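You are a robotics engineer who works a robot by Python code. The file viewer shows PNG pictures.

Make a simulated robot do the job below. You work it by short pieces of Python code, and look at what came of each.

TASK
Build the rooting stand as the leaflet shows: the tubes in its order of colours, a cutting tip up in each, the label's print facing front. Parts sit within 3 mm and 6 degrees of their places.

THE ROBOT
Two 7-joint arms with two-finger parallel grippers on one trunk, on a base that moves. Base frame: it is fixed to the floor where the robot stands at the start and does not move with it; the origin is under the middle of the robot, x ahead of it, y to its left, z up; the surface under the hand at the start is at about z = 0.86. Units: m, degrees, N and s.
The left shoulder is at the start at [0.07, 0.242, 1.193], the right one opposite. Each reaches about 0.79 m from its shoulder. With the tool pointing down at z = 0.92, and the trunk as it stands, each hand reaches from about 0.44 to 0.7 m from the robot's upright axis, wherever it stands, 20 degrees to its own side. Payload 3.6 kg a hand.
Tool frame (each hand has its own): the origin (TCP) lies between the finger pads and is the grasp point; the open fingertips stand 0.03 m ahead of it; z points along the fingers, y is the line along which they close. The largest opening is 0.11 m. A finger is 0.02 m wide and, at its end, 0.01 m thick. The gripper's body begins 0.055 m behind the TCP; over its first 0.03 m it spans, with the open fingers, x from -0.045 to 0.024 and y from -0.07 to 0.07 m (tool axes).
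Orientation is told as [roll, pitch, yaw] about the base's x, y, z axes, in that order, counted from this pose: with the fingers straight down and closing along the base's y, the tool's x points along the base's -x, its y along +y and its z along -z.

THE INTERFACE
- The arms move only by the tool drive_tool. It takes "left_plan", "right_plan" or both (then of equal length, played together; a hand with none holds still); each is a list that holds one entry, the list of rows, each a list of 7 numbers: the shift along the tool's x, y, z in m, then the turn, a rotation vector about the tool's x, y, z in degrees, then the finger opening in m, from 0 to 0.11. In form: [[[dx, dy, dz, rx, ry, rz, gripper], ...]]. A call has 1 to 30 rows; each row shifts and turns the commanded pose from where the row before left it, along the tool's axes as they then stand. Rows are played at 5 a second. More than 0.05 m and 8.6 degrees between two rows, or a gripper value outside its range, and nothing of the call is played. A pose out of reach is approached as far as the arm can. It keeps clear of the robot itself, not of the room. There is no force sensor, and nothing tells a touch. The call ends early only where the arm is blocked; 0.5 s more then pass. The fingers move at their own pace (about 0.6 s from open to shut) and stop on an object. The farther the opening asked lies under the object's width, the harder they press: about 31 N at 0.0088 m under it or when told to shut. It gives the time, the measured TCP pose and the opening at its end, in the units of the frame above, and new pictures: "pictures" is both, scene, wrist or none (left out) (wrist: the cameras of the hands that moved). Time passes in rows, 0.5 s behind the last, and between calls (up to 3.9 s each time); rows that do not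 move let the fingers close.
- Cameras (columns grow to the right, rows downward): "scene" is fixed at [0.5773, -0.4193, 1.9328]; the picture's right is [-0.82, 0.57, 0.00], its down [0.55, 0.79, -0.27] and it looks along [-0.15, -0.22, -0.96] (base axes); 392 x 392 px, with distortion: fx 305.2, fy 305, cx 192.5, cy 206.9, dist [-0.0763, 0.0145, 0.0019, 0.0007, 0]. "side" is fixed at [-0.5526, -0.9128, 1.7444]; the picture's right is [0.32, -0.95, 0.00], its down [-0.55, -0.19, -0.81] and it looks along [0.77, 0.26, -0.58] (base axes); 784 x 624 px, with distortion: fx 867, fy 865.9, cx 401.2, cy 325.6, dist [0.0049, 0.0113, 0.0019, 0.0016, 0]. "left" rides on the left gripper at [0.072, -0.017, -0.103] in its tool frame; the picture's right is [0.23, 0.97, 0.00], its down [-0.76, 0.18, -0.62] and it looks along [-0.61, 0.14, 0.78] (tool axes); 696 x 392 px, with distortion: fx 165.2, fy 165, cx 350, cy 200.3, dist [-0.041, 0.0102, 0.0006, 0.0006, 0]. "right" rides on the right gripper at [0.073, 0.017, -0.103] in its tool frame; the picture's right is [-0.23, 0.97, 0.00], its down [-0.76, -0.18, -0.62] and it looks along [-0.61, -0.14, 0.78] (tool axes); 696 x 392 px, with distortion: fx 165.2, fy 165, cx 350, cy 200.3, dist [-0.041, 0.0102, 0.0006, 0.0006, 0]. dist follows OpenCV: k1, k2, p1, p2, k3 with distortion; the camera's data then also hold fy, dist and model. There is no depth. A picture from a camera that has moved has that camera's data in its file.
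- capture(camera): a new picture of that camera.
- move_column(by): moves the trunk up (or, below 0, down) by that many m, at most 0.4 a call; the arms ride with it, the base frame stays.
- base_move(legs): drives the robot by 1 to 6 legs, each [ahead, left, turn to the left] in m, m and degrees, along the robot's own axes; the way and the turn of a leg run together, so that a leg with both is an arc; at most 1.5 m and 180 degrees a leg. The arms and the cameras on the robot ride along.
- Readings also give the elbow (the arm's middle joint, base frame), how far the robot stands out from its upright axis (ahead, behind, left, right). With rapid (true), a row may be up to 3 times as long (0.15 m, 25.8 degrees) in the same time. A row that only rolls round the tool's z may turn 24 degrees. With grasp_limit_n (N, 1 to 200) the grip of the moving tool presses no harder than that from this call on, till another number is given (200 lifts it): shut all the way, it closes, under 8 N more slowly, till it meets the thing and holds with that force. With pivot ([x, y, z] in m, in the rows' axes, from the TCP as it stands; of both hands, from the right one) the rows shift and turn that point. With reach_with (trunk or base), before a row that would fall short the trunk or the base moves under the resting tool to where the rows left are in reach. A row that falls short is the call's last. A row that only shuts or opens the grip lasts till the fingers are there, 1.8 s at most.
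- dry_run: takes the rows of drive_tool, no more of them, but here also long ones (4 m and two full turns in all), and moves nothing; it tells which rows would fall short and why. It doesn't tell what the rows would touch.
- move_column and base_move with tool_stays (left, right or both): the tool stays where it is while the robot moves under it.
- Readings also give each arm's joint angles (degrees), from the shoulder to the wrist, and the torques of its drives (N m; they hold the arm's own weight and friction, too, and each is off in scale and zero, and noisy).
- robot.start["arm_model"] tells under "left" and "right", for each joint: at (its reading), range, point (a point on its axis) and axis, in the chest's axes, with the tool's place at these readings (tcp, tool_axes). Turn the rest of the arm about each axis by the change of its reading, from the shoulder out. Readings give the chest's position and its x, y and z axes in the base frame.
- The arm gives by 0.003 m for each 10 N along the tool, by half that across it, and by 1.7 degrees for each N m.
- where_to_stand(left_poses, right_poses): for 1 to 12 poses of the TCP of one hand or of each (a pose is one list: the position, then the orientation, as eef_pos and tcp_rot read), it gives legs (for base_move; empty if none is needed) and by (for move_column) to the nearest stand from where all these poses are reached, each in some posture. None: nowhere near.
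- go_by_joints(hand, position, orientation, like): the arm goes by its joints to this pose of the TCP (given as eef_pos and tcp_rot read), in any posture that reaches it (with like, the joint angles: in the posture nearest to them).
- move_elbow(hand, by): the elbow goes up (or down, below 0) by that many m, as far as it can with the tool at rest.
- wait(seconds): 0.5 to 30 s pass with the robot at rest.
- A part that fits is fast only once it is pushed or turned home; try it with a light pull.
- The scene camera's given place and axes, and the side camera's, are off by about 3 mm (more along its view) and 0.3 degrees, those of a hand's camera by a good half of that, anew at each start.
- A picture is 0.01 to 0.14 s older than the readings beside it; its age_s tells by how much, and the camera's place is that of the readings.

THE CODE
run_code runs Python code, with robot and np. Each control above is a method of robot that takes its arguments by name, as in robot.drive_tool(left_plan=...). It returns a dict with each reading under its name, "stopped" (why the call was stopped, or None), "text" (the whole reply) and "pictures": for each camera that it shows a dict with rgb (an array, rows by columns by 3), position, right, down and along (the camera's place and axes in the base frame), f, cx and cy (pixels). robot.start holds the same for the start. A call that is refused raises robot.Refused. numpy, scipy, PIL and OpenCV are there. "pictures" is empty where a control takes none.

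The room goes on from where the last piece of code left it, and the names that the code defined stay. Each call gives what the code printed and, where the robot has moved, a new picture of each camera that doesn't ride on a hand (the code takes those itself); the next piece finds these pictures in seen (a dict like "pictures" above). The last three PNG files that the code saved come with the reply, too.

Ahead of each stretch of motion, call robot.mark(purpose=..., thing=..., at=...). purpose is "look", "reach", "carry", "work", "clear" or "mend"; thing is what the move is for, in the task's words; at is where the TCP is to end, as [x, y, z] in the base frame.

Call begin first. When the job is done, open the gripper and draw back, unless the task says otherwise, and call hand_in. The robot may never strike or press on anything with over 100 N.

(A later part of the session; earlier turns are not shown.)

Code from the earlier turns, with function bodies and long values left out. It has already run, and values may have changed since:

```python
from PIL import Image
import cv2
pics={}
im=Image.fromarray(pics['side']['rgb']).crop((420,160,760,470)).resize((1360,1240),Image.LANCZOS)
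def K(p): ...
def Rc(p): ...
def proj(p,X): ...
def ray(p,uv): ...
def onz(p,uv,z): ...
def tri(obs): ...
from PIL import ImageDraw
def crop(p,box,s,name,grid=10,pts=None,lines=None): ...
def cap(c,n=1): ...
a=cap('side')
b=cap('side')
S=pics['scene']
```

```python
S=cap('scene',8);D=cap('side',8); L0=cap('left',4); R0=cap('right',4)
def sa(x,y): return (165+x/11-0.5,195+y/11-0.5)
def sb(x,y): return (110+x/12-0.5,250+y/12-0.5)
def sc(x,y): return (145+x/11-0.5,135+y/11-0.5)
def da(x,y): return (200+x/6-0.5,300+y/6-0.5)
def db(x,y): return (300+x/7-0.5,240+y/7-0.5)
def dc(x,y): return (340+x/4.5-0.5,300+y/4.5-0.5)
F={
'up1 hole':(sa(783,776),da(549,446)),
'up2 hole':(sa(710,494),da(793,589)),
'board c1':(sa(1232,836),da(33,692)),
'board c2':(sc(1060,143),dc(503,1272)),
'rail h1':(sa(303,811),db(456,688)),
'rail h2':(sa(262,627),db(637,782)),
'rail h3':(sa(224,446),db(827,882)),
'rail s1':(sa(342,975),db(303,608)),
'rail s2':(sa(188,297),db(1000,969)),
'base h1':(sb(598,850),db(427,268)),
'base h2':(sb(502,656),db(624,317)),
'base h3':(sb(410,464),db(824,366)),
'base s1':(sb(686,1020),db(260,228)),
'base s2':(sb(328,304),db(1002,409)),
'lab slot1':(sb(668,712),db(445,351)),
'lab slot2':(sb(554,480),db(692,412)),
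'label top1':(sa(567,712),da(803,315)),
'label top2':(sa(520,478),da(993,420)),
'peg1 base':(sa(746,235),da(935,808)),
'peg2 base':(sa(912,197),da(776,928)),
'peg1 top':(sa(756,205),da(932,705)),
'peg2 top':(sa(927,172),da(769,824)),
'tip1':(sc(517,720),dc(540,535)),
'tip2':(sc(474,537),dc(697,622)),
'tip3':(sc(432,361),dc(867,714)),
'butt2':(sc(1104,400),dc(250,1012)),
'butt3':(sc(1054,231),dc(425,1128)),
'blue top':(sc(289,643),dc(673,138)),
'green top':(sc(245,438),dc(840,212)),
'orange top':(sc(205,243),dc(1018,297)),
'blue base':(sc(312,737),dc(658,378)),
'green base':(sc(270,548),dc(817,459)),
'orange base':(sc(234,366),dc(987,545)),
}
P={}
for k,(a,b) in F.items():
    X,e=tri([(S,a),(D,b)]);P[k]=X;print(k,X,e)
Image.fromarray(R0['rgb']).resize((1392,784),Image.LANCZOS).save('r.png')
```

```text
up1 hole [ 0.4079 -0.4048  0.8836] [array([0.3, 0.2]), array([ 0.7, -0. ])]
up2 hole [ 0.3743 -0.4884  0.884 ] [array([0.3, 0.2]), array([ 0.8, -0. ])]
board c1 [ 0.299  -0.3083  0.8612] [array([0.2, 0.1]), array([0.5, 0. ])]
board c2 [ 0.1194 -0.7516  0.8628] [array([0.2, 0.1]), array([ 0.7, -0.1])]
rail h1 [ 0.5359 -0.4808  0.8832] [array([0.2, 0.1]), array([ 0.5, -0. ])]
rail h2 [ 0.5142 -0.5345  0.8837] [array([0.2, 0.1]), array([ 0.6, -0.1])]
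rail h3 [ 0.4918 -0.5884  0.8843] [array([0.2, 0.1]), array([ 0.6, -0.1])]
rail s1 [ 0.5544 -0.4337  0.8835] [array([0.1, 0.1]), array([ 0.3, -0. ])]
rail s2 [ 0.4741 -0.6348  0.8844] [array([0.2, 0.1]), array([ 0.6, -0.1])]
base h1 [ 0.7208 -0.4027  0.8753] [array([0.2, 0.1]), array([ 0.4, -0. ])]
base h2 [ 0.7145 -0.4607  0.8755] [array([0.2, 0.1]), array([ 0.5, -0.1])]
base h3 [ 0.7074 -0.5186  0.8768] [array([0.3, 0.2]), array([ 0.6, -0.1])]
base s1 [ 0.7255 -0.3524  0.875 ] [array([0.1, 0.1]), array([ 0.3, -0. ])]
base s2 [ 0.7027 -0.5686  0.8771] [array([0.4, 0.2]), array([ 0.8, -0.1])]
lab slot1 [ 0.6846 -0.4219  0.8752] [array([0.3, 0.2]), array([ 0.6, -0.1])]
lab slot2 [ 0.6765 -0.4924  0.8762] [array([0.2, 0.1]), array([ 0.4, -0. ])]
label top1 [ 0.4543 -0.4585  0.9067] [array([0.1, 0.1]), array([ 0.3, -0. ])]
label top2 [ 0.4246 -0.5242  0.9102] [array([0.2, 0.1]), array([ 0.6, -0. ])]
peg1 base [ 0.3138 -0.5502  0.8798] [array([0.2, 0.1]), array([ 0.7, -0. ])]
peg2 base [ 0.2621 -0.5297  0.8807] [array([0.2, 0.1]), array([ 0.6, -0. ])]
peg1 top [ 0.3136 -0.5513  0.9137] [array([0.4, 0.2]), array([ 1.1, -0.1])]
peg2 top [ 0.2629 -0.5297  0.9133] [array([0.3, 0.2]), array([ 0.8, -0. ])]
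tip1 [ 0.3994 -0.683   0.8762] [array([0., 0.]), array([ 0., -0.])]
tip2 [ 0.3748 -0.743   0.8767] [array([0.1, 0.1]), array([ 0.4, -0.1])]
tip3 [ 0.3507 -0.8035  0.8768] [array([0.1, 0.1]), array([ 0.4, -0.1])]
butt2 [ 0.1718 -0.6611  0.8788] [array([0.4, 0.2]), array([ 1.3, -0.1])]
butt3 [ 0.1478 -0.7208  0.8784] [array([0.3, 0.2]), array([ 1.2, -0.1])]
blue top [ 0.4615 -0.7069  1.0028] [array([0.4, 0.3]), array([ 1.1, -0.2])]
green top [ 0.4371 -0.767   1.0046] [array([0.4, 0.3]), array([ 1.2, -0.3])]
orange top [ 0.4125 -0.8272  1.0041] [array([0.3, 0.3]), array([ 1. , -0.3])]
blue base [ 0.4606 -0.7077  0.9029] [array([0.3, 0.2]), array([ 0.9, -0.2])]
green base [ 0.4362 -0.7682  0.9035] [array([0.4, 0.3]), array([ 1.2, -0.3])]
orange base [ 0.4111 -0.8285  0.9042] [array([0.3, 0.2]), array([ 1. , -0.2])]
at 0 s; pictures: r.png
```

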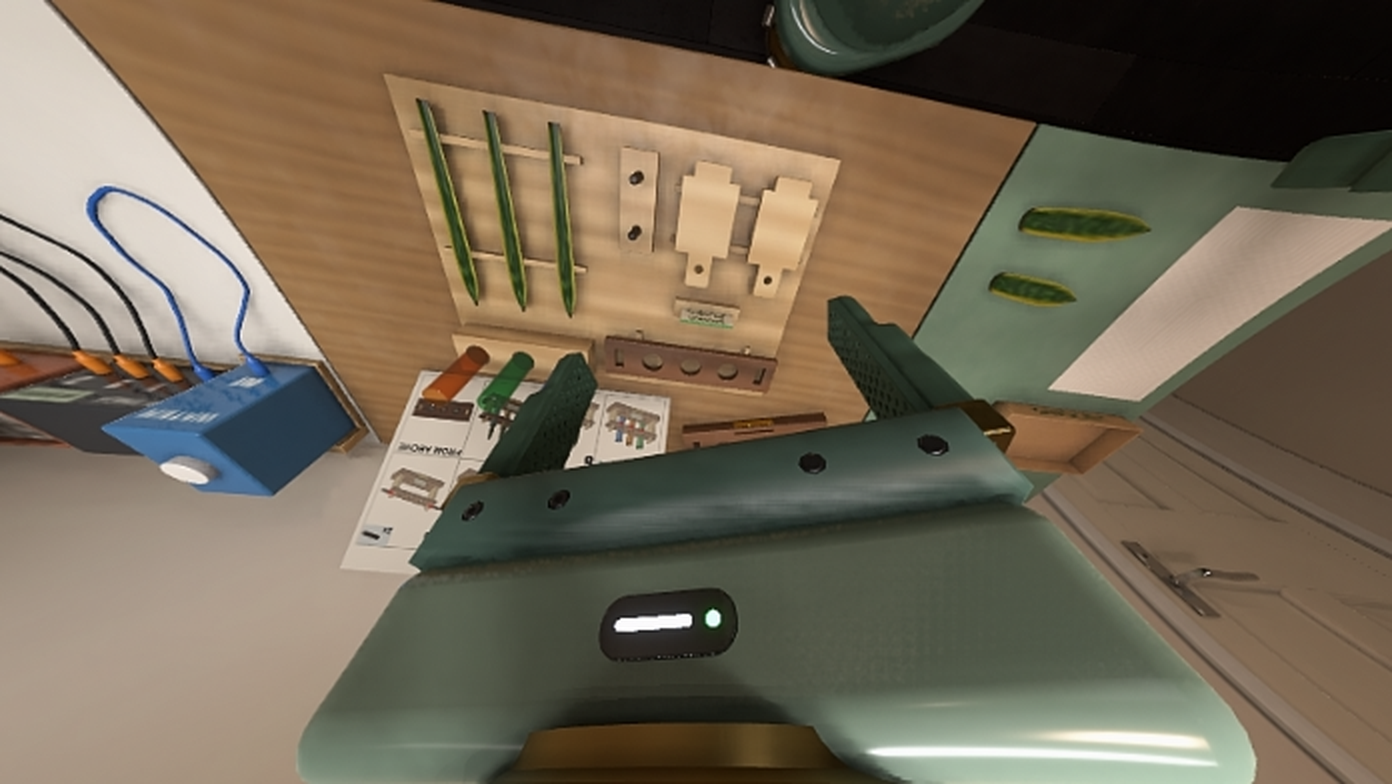

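```python
th=np.radians(-22.0)
U=np.array([np.cos(th),np.sin(th),0]);V=np.array([-np.sin(th),np.cos(th),0]);Z=np.array([0,0,1.])
def T(u,v,z): return u*U+v*V+z*Z
def toT(X): X=np.array(X); return np.stack([X@U,X@V,X@Z],-1)
def ortho(p,o,ex,ey,xr,yr,res,name=None,grid=0.01,lines=None,lab=1):
    # picture right = ex, picture up = ey
    xs=np.arange(xr[0],xr[1],res);ys=np.arange(yr[1],yr[0],-res)
    XX,YY=np.meshgrid(xs,ys)
    W=np.array(o)+XX.reshape(-1,1)*ex+YY.reshape(-1,1)*ey
    uv=proj(p,W).astype(np.float32).reshape(XX.shape+(2,))
    im=cv2.remap(p['rgb'],uv[...,0],uv[...,1],cv2.INTER_CUBIC)
    I=Image.fromarray(im);d=ImageDraw.Draw(I)
    f=lambda x,y:((x-xr[0])/res,(yr[1]-y)/res)
    if grid:
        for k in range(int(np.ceil(xr[0]/grid)),int(np.floor(xr[1]/grid))+1):
            X,_=f(k*grid,0);d.line([(X,0),(X,8)],fill=(255,255,0))
            if k%lab==0:d.text((X+2,8),'%d'%round(k*grid*1000),fill=(255,255,0))
        for k in range(int(np.ceil(yr[0]/grid)),int(np.floor(yr[1]/grid))+1):
            _,Y=f(0,k*grid);d.line([(0,Y),(8,Y)],fill=(255,255,0))
            if k%lab==0:d.text((10,Y-4),'%d'%round(k*grid*1000),fill=(255,255,0))
    if lines:
        for L in lines: d.line([f(x,y) for x,y in L],fill=(0,255,255),width=1)
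    if name:I.save(name)
    return I
ortho(S,[0,0,0.858],-V,U,(-0.35,1.05),(-0.3,1.1),0.001,'a.png',grid=0.05)
ortho(D,[0,0,0.858],-V,U,(-0.35,1.05),(0.2,1.1),0.001,'b.png',grid=0.05)
for k in P: print(k,toT(P[k]))
for n,a,b in [('leaf TL',(60+200/5,100+760/5),(420+296/4,160+68/4)),('leaf TR',(60+100/5,100+90/5),(420+1302/4,160+405/4)),('leaf BL',(60+520/5,100+757/5),(420+58/4,160+745/4)),('leaf BR',(60+410/5,100+225/5),(420+978/4,160+1188/4))]:
    X,e=tri([(S,np.array(a)-.5),(D,np.array(b)-.5)]);P[n]=X;print(n,toT(X),e)
```

```text
up1 hole [ 0.5298 -0.2225  0.8836]
up2 hole [ 0.53   -0.3126  0.884 ]
board c1 [ 0.3927 -0.1739  0.8612]
board c2 [ 0.3923 -0.6522  0.8628]
rail h1 [ 0.677  -0.245   0.8832]
rail h2 [ 0.677  -0.3029  0.8837]
rail h3 [ 0.6764 -0.3613  0.8843]
rail s1 [ 0.6765 -0.1945  0.8835]
rail s2 [ 0.6774 -0.411   0.8844]
base h1 [ 0.8191 -0.1034  0.8753]
base h2 [ 0.835  -0.1595  0.8755]
base h3 [ 0.8501 -0.2158  0.8768]
base s1 [ 0.8047 -0.055   0.875 ]
base s2 [ 0.8645 -0.2639  0.8771]
lab slot1 [ 0.7928 -0.1347  0.8752]
lab slot2 [ 0.8118 -0.2032  0.8762]
label top1 [ 0.593  -0.255   0.9067]
label top2 [ 0.5901 -0.327   0.9102]
peg1 base [ 0.497  -0.3925  0.8798]
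peg2 base [ 0.4414 -0.393   0.8807]
peg1 top [ 0.4973 -0.3937  0.9137]
peg2 top [ 0.4422 -0.3927  0.9133]
tip1 [ 0.6261 -0.4836  0.8762]
tip2 [ 0.6258 -0.5485  0.8767]
tip3 [ 0.6262 -0.6136  0.8768]
butt2 [ 0.4069 -0.5486  0.8788]
butt3 [ 0.4071 -0.613   0.8784]
blue top [ 0.6927 -0.4826  1.0028]
green top [ 0.6926 -0.5474  1.0046]
orange top [ 0.6923 -0.6125  1.0041]
blue base [ 0.6921 -0.4836  0.9029]
green base [ 0.6922 -0.5488  0.9035]
orange base [ 0.6915 -0.6142  0.9042]
leaf TL [ 0.9121 -0.3242  1.1188] [array([0.6, 0.4]), array([ 1.2, -0.4])]
leaf TR [ 0.9179 -0.7439  1.1214] [array([0.3, 0.3]), array([ 0.8, -0.4])]
leaf BL [ 0.7614 -0.3271  0.8588] [array([0.2, 0.2]), array([ 0.6, -0.1])]
leaf BR [ 0.765  -0.7486  0.864 ] [array([0.2, 0.1]), array([ 0.5, -0.2])]
at 0 s; pictures: a.png, b.png
```

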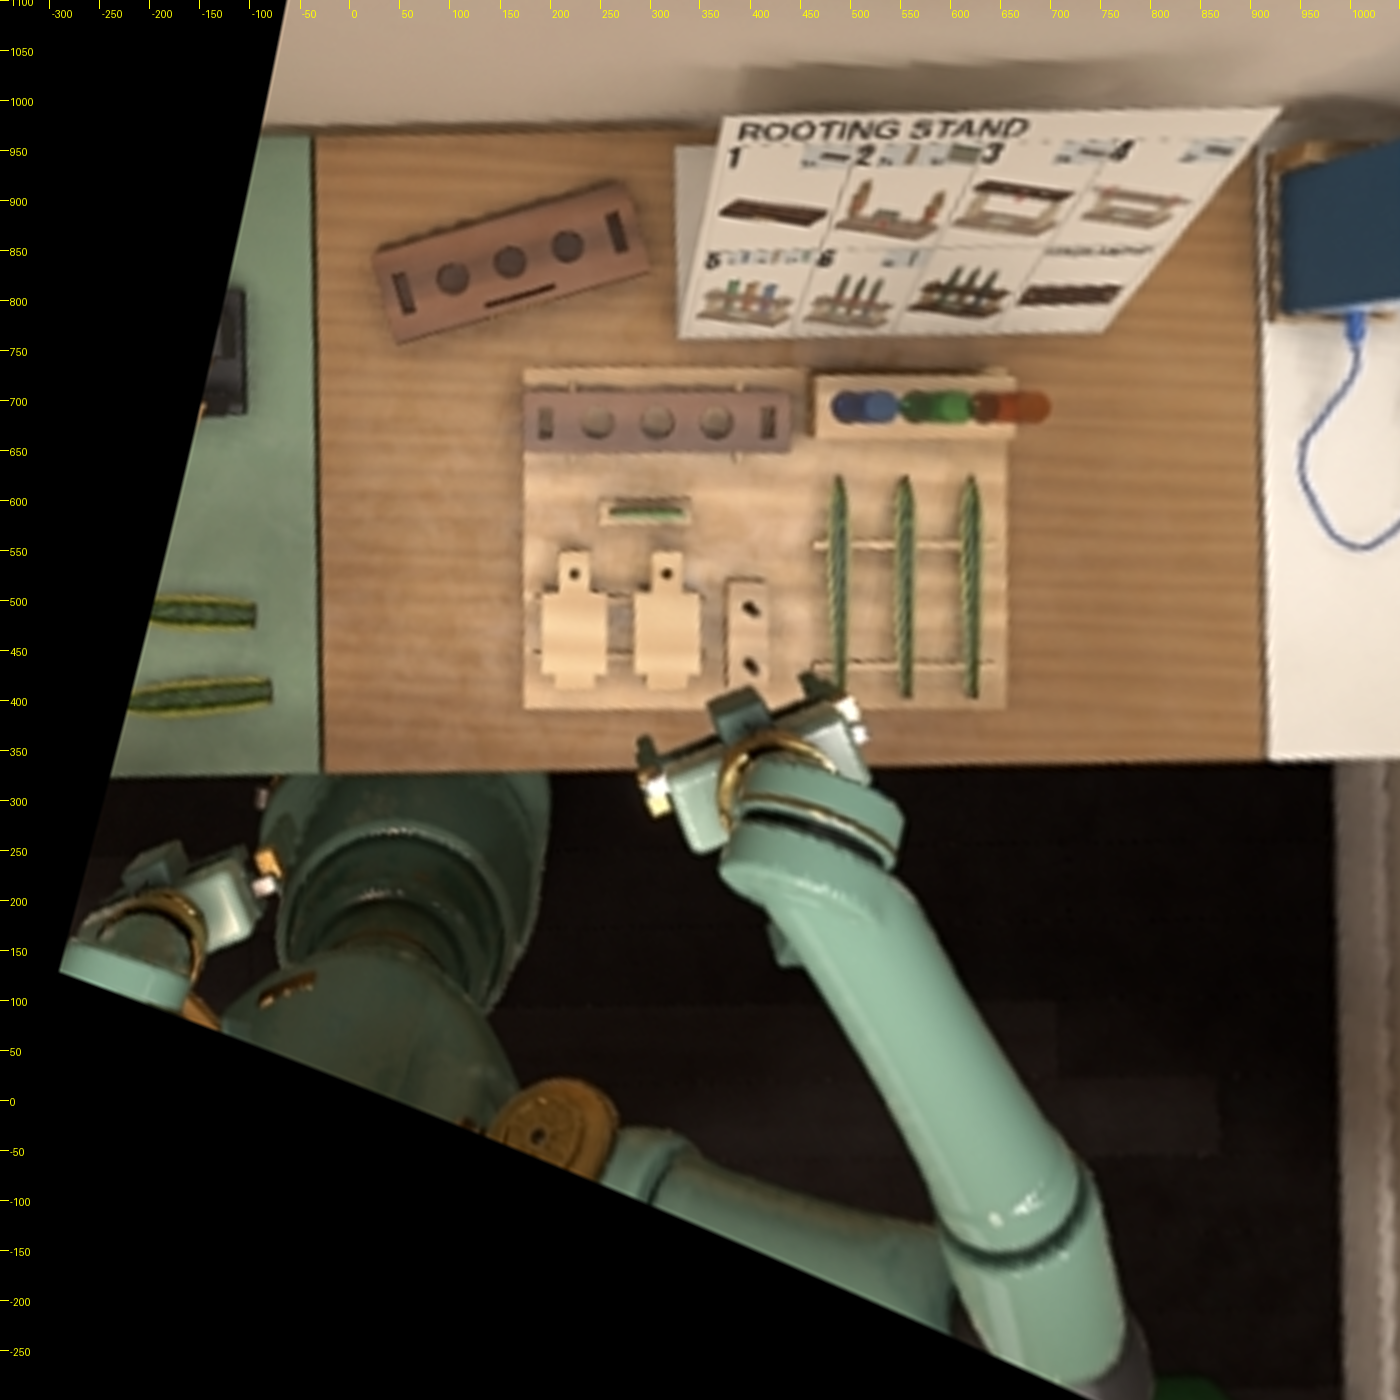

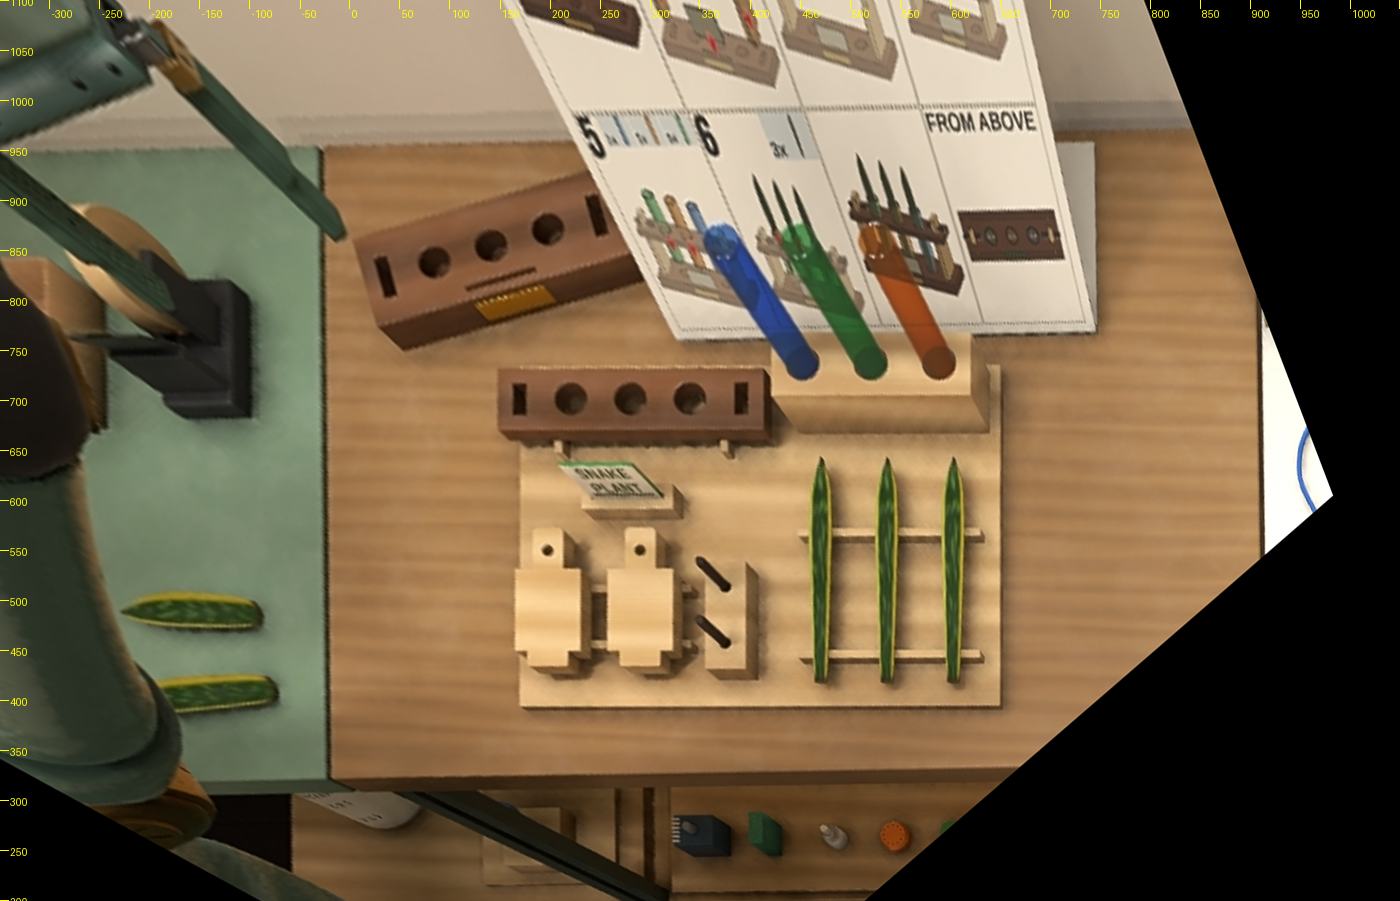

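```python
from scipy.spatial.transform import Rotation as Ro
AM=robot.start['arm_model']
R0m=np.diag([-1.,1,-1])
def rpy2R(r): return Ro.from_euler('xyz',r,degrees=True).as_matrix()@R0m
def R2rpy(R): return Ro.from_matrix(R@R0m.T).as_euler('xyz',degrees=True)
def rot(ax,deg): ax=np.array(ax,float); return Ro.from_rotvec(ax/np.linalg.norm(ax)*np.radians(deg)).as_matrix()
def toolR(z,y):
    z=np.array(z,float);z/=np.linalg.norm(z);y=np.array(y,float);y=y-z*(y@z);y/=np.linalg.norm(y)
    return np.stack([np.cross(y,z),y,z],1)
st=robot.start
print(st['text'][:1500])
hb=np.radians(-6.0)
Bb=np.array([np.cos(hb),np.sin(hb),0]);Ba=np.array([-np.sin(hb),np.cos(hb),0]);Bc=np.array([0.7143,-0.4606,0.876])
def pose(p,R): return list(np.round(p,4))+list(np.round(R2rpy(R),2))
tests={
 'down mid':[pose(Bc+[0,0,0.09],toolR(-Z,Ba))],
 'down right':[pose(Bc-0.109*Ba+[0,0,0.09],toolR(-Z,Ba))],
 'upR':[pose(Bc-0.109*Ba+[0,0,0.06],toolR(-0.5*Z-0.866*Ba,Bb))],
 'pick up':[pose(T(0.49,-0.31,0.88),toolR(-0.866*Z-0.5*U,V))],
 'orange':[pose(T(0.69,-0.61,0.98),toolR(-Z+U,V))],
}
for k,v in tests.items():
    for h in ['left','right']:
        try:
            r=robot.where_to_stand(**{h+'_poses':v}); print(k,h,r['text'][:300])
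        except Exception as e: print(k,h,e)
```

```text
time_s: 0.0
left_eef_pos: [0.3435, -0.0596, 1.1098]
left_tcp_rot: [0.0, 0.1, -0.1]
left_width: 0.1098
left_joint angles: [121.5, 3.2, -91.9, 102.9, 144.5, -101.8, 129.8]
left_joint torques: [8.9, 3.81, 8.67, -1.39, 0.06, 0.0, 0.04]
left_elbow: [0.3568, 0.2307, 1.3158]
right_eef_pos: [0.3256, -0.4678, 1.2119]
right_tcp_rot: [-0.2, -0.1, -0.2]
right_width: 0.1102
right_joint angles: [25.9, 129.9, -9.6, 108.1, 163.9, -108.0, 42.5]
right_joint torques: [2.92, 12.0, 5.77, -2.44, -0.1, -0.02, -0.11]
right_elbow: [0.0368, -0.4841, 1.3876]
trunk travel left (down, up): [-0.309, 0.454]
robot x, y, heading: [0.0039, -0.0041, -0.2]
stands out: [0.427, 0.274, 0.302, 0.554]
chest position: [0.0503, -0.0008, 1.1964]
chest axes: [[0.9902, 0.0, -0.1397], [0.0, 1.0, 0.0002], [0.1397, -0.0002, 0.9902]]
down mid left legs: [[0.0, -0.225, 0.0], [0.0, 0.0, -90.0]]
by: -0.1
down mid right legs: [[0.0, -0.225, 0.0], [0.0, 0.0, 30.0]]
by: -0.1
down right left legs: [[0.0, -0.225, 0.0], [0.0, 0.0, -90.0]]
by: -0.1
down right right legs: [[0.0, -0.225, 0.0], [0.0, 0.0, 30.0]]
by: -0.1
upR left legs: [[0.075, 0.0, 0.0], [0.0, 0.0, -90.0]]
by: -0.2
upR right legs: [[0.075, 0.0, 0.0], [0.0, 0.0, 30.0]]
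by: -0.2
pick up left legs: [[-0.075, -0.375, 0.0], [0.0, 0.0, -15.0]]
by: -0.1
pick up right legs: []
by: 0.0
orange left legs: [[-0.15, -0.6, 0.0], [0.0, 0.0, -15.0]]
by: -0.1
orange right legs: [[0.0, -0.15, 0.0]]
by: 0.0
at 0 s; pictures: scene, side
```

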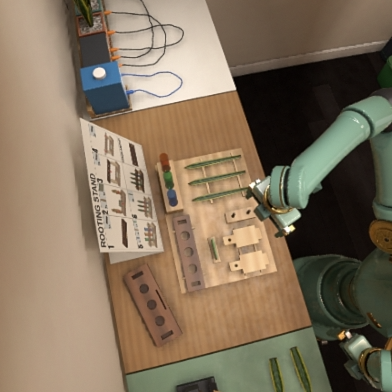

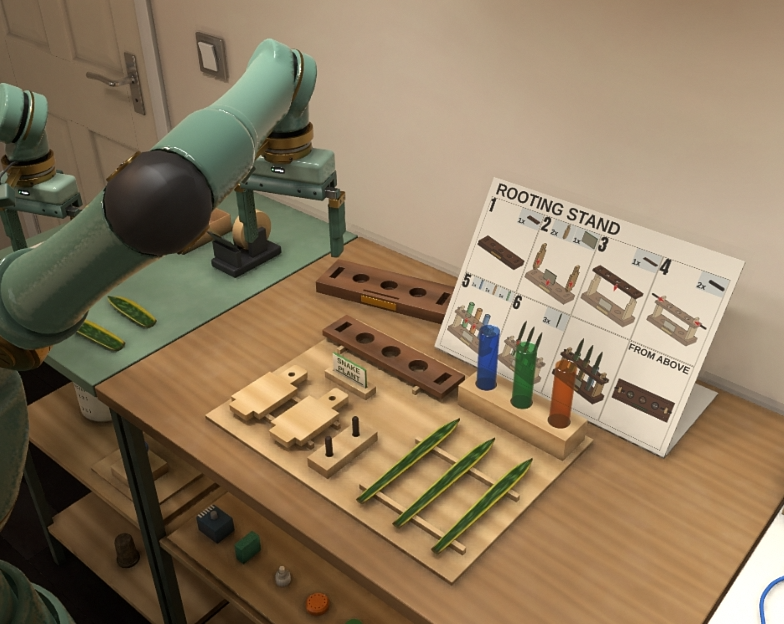

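```python
D=cap('side',24);S=cap('scene',16)
o=P['leaf BL'];ex=(P['leaf BR']-P['leaf BL']+P['leaf TR']-P['leaf TL']);ex/=np.linalg.norm(ex)
ey=(P['leaf TL']-P['leaf BL']+P['leaf TR']-P['leaf BR']);ey-=ex*(ex@ey);ey/=np.linalg.norm(ey)
LF=(o,ex,ey)
ortho(D,o,ex,ey,(0,0.425),(0,0.305),0.0003,'a.png',grid=0)
ortho(D,o,ex,ey,(0.2,0.425),(0,0.28),0.0002,'b.png',grid=0)
Image.fromarray(D['rgb']).crop((0,330,420,624)).resize((1260,882),Image.BICUBIC).save('c.png')
```

```text
at 0 s; pictures: a.png, b.png, c.png
```

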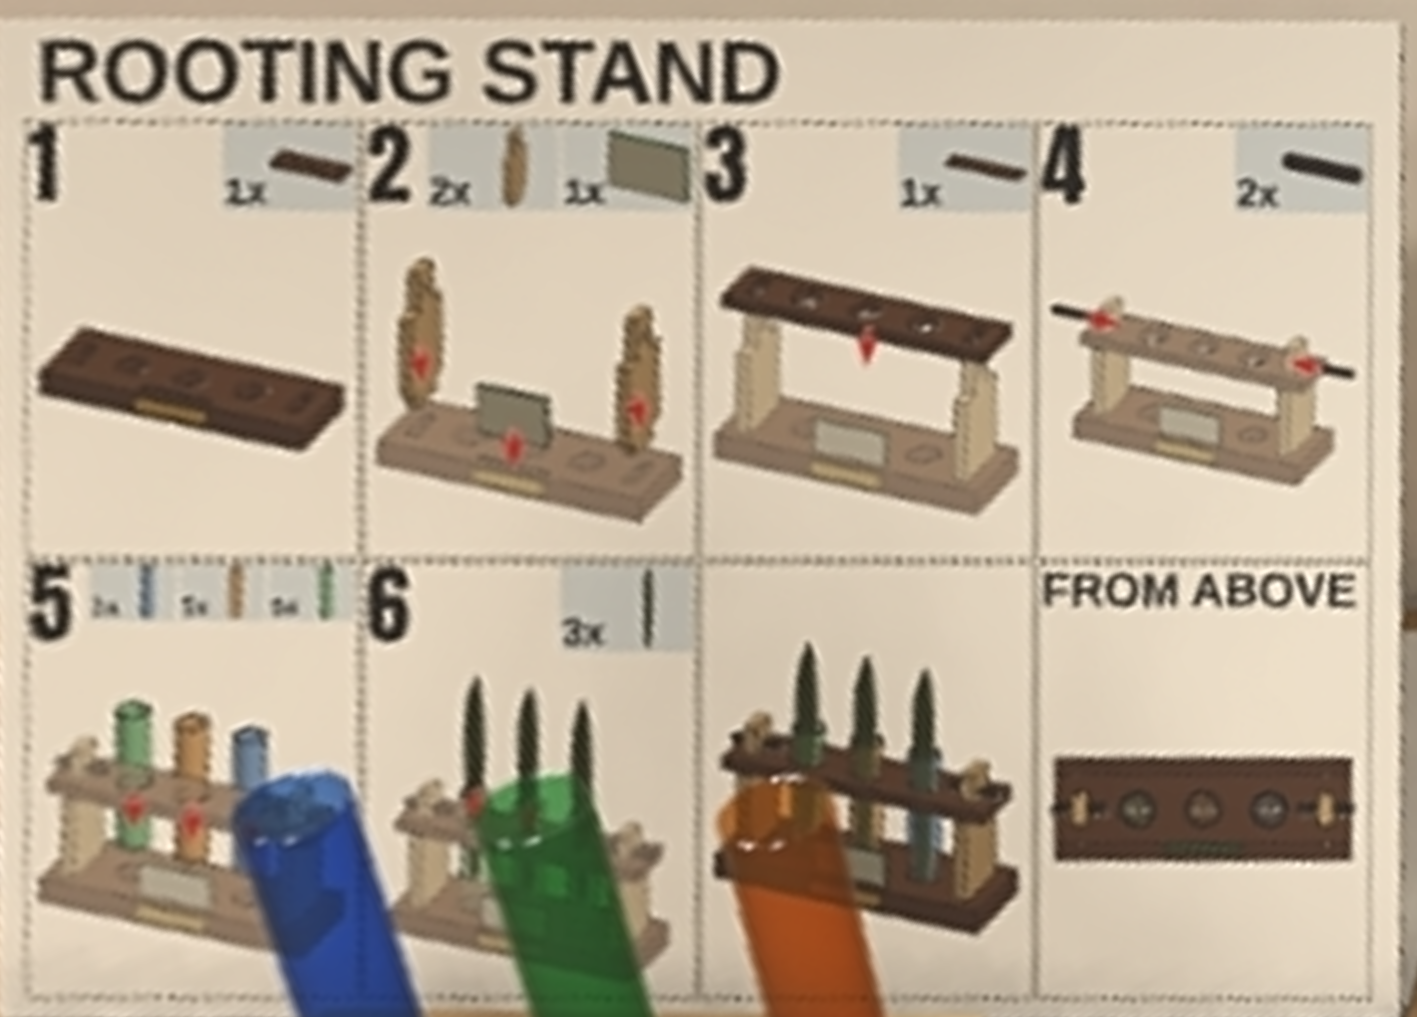

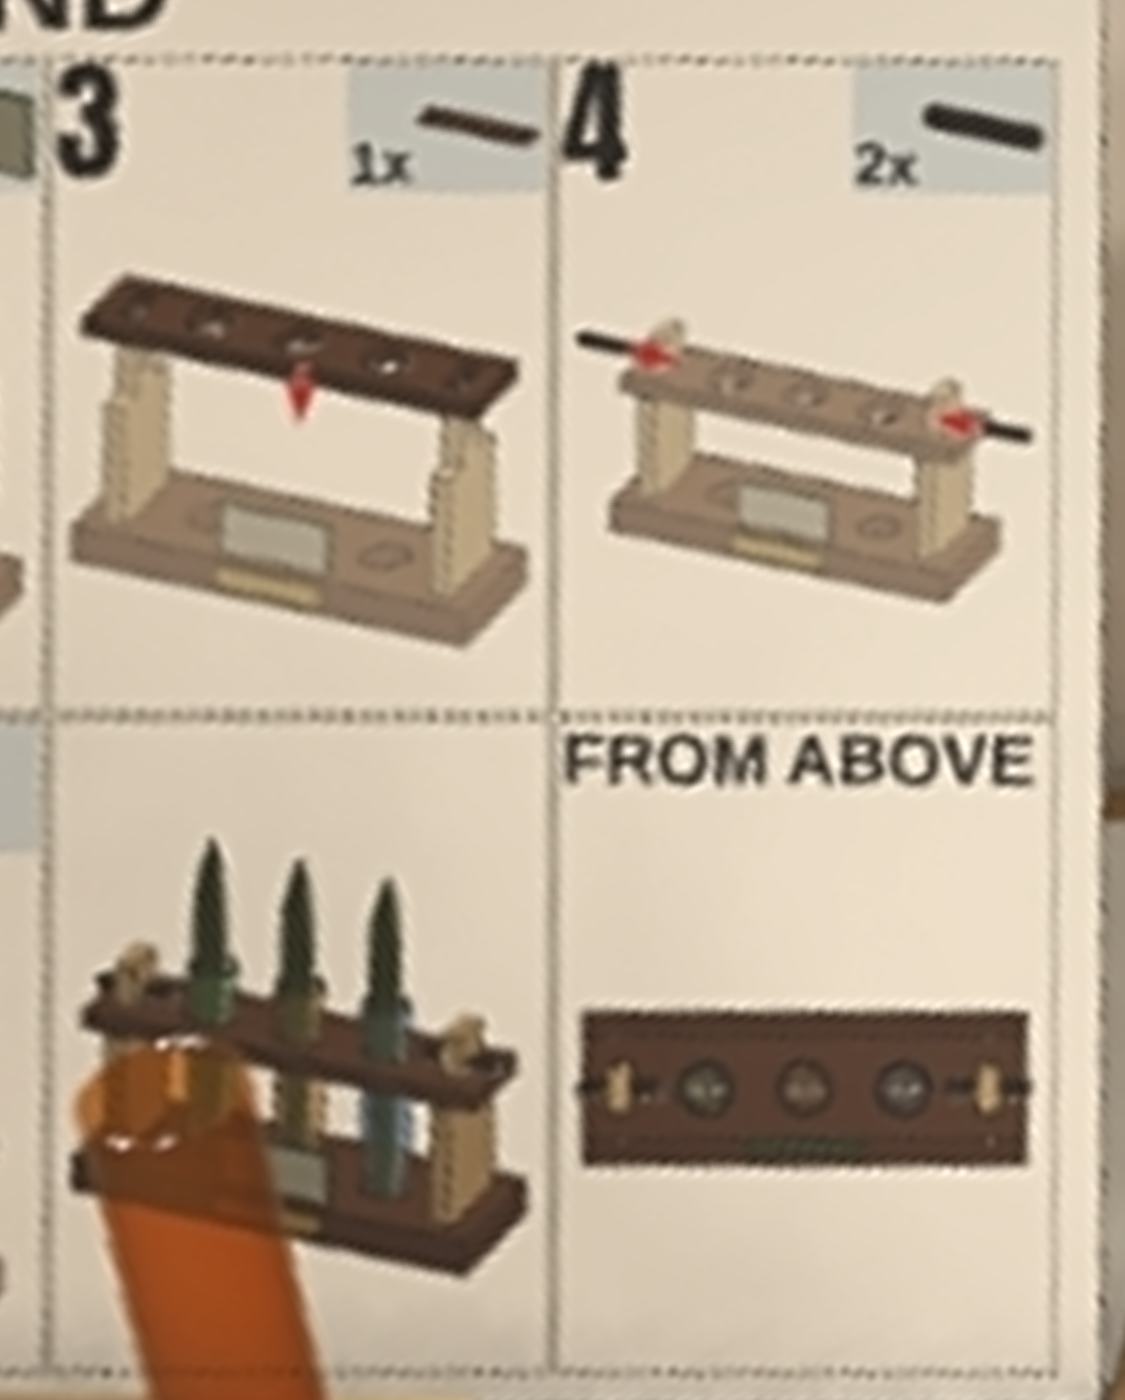

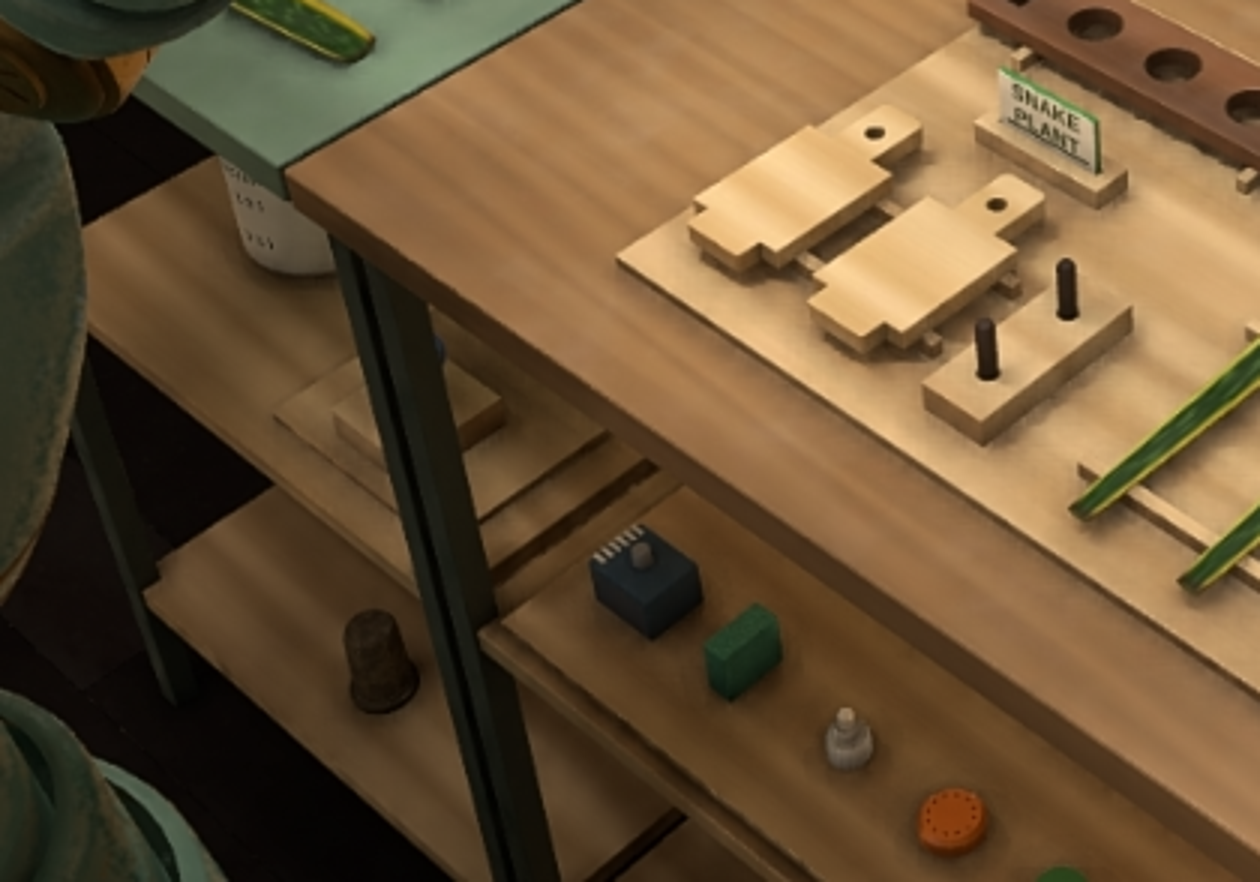

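```python
def circ(c,r,n=60): t=np.linspace(0,2*np.pi,n); return np.array(c)+np.c_[r*np.cos(t),r*np.sin(t),0*t]
def bright(p,g=0.5):
    q=dict(p);q['rgb']=(255*(p['rgb']/255.)**g).astype(np.uint8);return q
crop(bright(S),(260,200,392,392),6,'a.png',lines=[proj(S,circ([0,0,z],0.274)) for z in (0.05,0.25)])
crop(bright(D),(0,300,330,624),4,'b.png',lines=[proj(D,circ([0,0,z],0.274)) for z in (0.05,0.25)]+[proj(D,[T(0.35,0.0,0),T(0.35,0.0,0.83)])]+[proj(D,[T(0.35,0.6,z),T(0.35,-0.9,z)]) for z in (0,0.2,0.4,0.6)])
crop(bright(L0),(200,0,500,200),4,'c.png',lines=[proj(L0,circ([0,0,z],0.274)) for z in (0.05,0.25)])
```

```text
at 0 s; pictures: a.png, b.png, c.png
```

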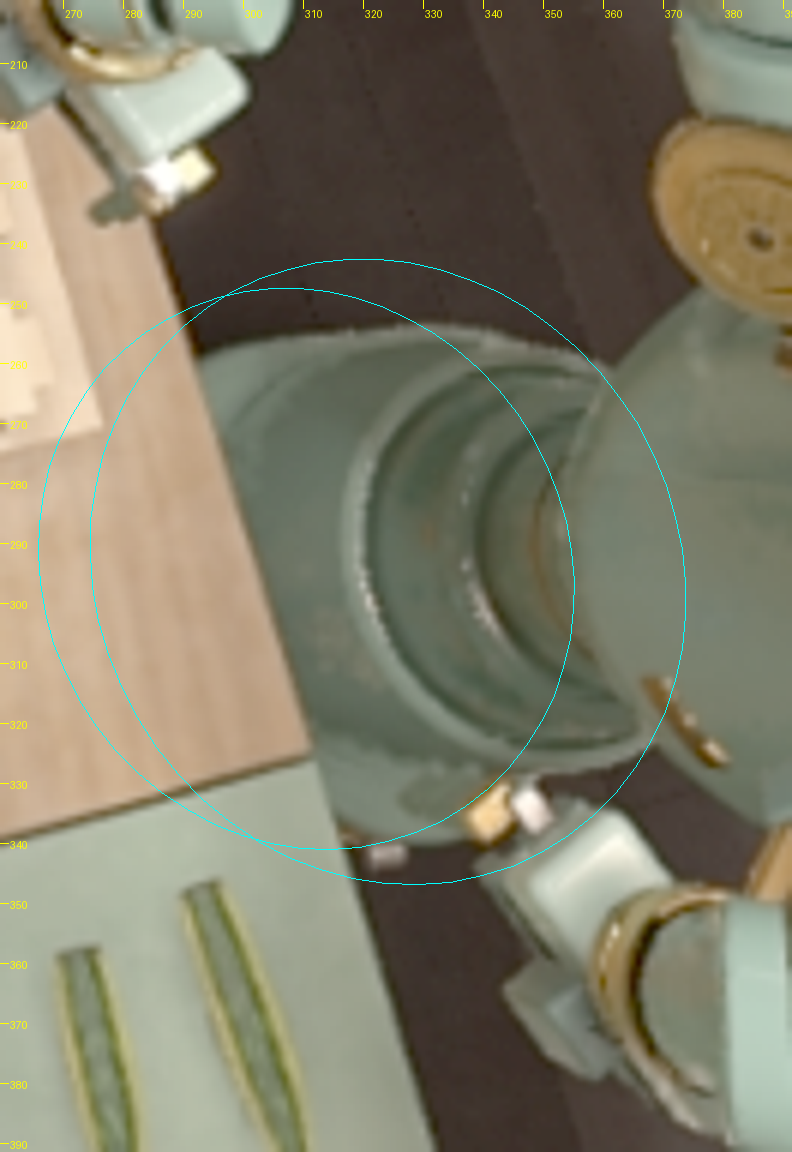

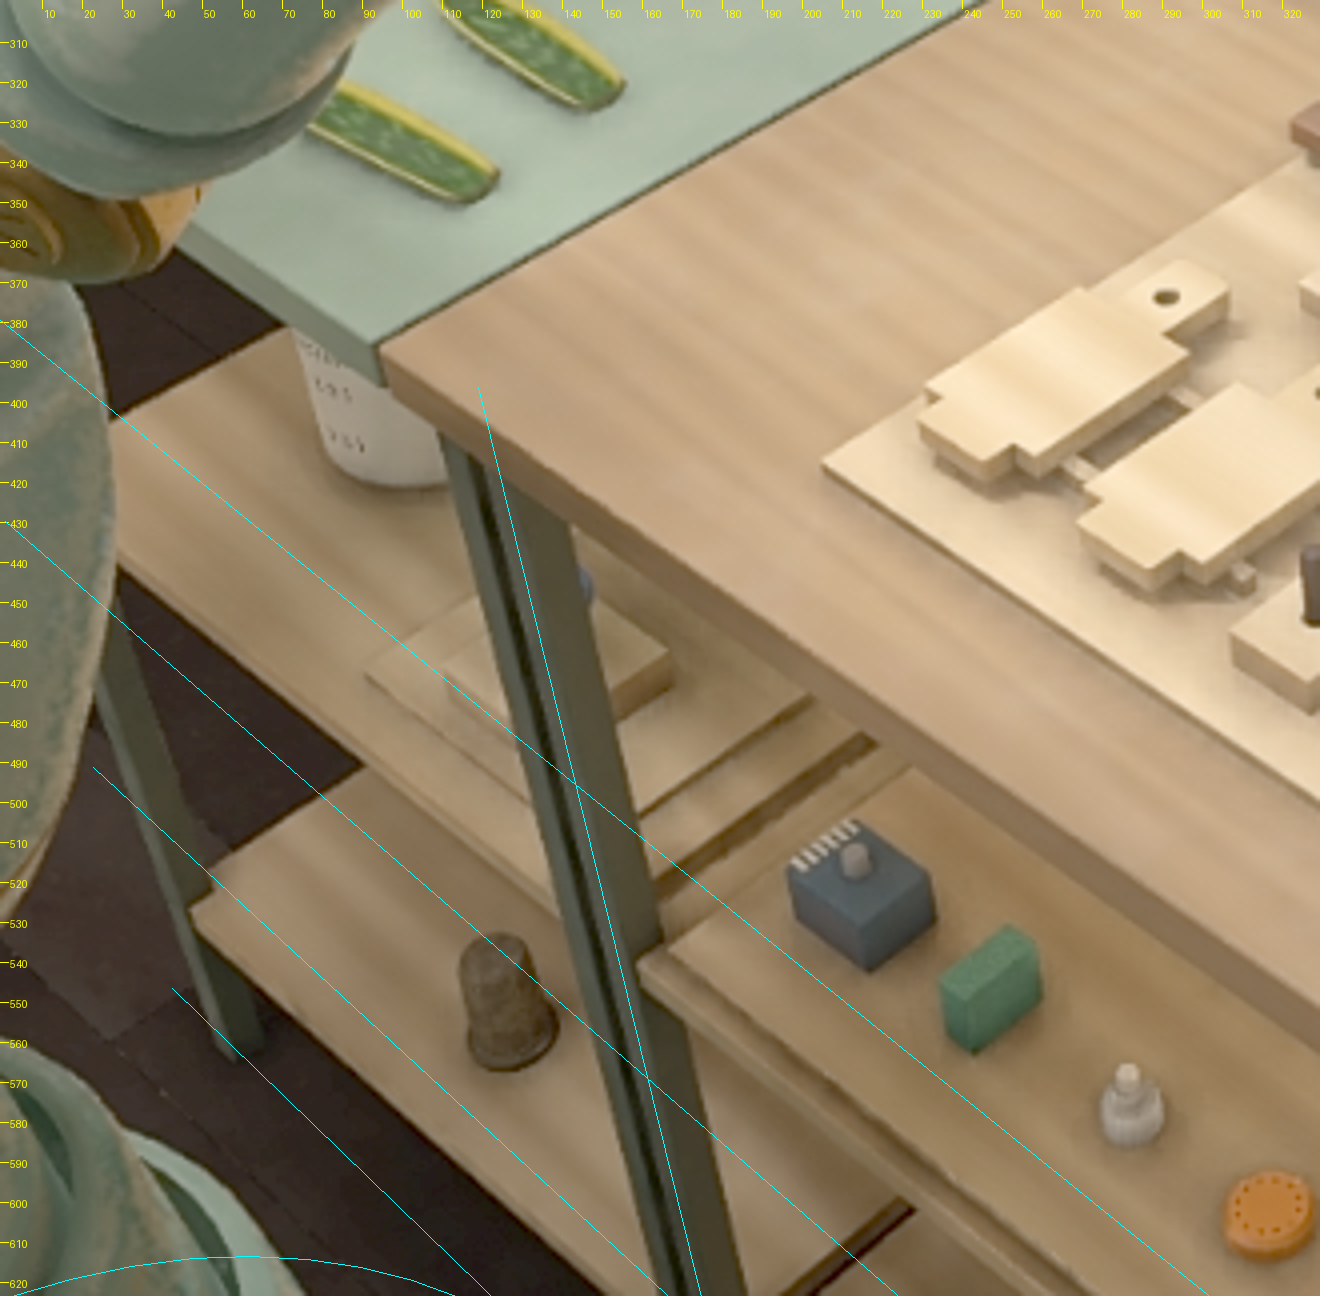

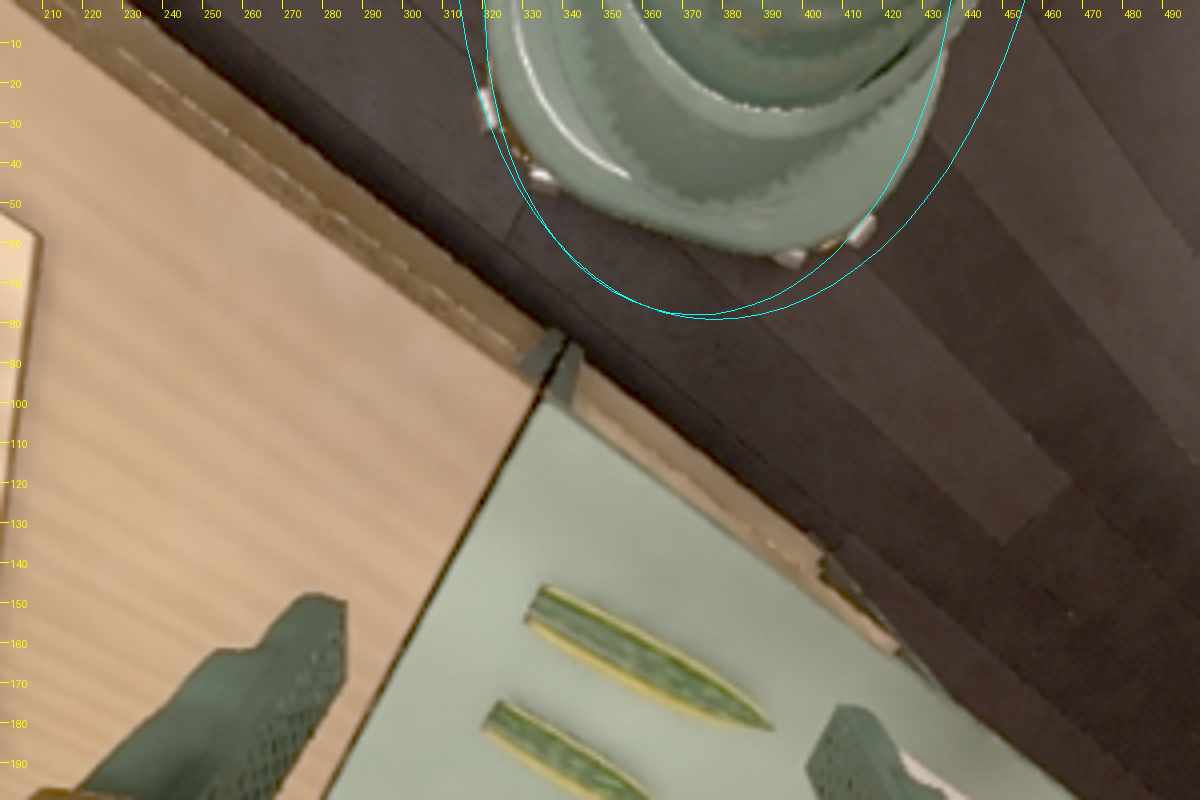

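```python
def cur(r,h): return np.array(r[h+'_eef_pos'],float),rpy2R(r[h+'_tcp_rot'])
def relrow(p0,R0_,p1,R1,g):
    return list(R0_.T@(p1-p0))+list(np.degrees(Ro.from_matrix(R0_.T@R1).as_rotvec()))+[g]
p0,Rr=cur(st,'right')
for x in [0.66,0.7,0.74,0.78,0.82,0.86,0.9,1.0]:
    r=robot.dry_run(right_plan=[[relrow(p0,Rr,np.array([x,-0.242,0.95]),rpy2R([0,0,0]),0.05)]])
    print(x,r['text'][:700]);print()
print(r.keys())
```

```text
0.66 right hand would fall short: row 1 (row 1: joint 1, 2 at its end (1 is at the shoulder); short by 0.089 m and 0.0 degrees; another posture of the arm reaches the last pose; with reach_with the robot looks for a place from which the rows are in reach)

0.7 right hand would fall short: row 1 (row 1: joint 1, 2 at its end (1 is at the shoulder); short by 0.127 m and 0.0 degrees; the last pose is in reach with the trunk moved by -0.1 m; with reach_with the robot looks for a place from which the rows are in reach)

0.74 right hand would fall short: row 1 (row 1: joint 1, 2 at its end (1 is at the shoulder); short by 0.164 m and 0.0 degrees; the last pose is in reach with the trunk moved by -0.25 m; with reach_with the robot looks for a place from which the rows are in reach)

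0.78 right hand would fall short: row 1 (row 1: joint 1, 2 at its end (1 is at the shoulder); short by 0.203 m and 0.0 degrees; no clear posture reaches the last pose from here; it does with the base 0.1 m ahead and 0.0 to the left and the trunk moved by -0.3; with reach_with the robot looks for a place from which the rows are in reach)

0.82 right hand would fall short: row 1 (row 1: joint 1, 2 at its end (1 is at the shoulder); short by 0.242 m and 0.0 degrees; no clear posture reaches the last pose from here; it does with the base 0.2 m ahead and 0.0 to the left; with reach_with the robot looks for a place from which the rows are in reach)

0.86 right hand would fall short: row 1 (row 1: joint 1, 2 at its end (1 is at the shoulder); short by 0.281 m and 0.0 degrees; no clear posture reaches the last pose from here; it does with the base 0.2 m ahead and 0.0 to the left and the trunk moved by -0.15; with reach_with the robot looks for a place from which the rows are in reach)

0.9 right hand would fall short: row 1 (row 1: joint 1, 2 at its end (1 is at the shoulder); short by 0.321 m and 0.0 degrees; no clear posture reaches the last pose from here; it does with the base 0.3 m ahead and 0.0 to the left; with reach_with the robot looks for a place from which the rows are in reach)

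1.0 right hand would fall short: row 1 (row 1: joint 1, 2 at its end (1 is at the shoulder); short by 0.42 m and 0.0 degrees; no clear posture reaches the last pose from here; it does with the base 0.45 m ahead and 0.0 to the left; with reach_with the robot looks for a place from which the rows are in reach)

dict_keys(['stopped', 'text', 'right hand would fall short', 'pictures'])
at 0 s; pictures: scene, side
```

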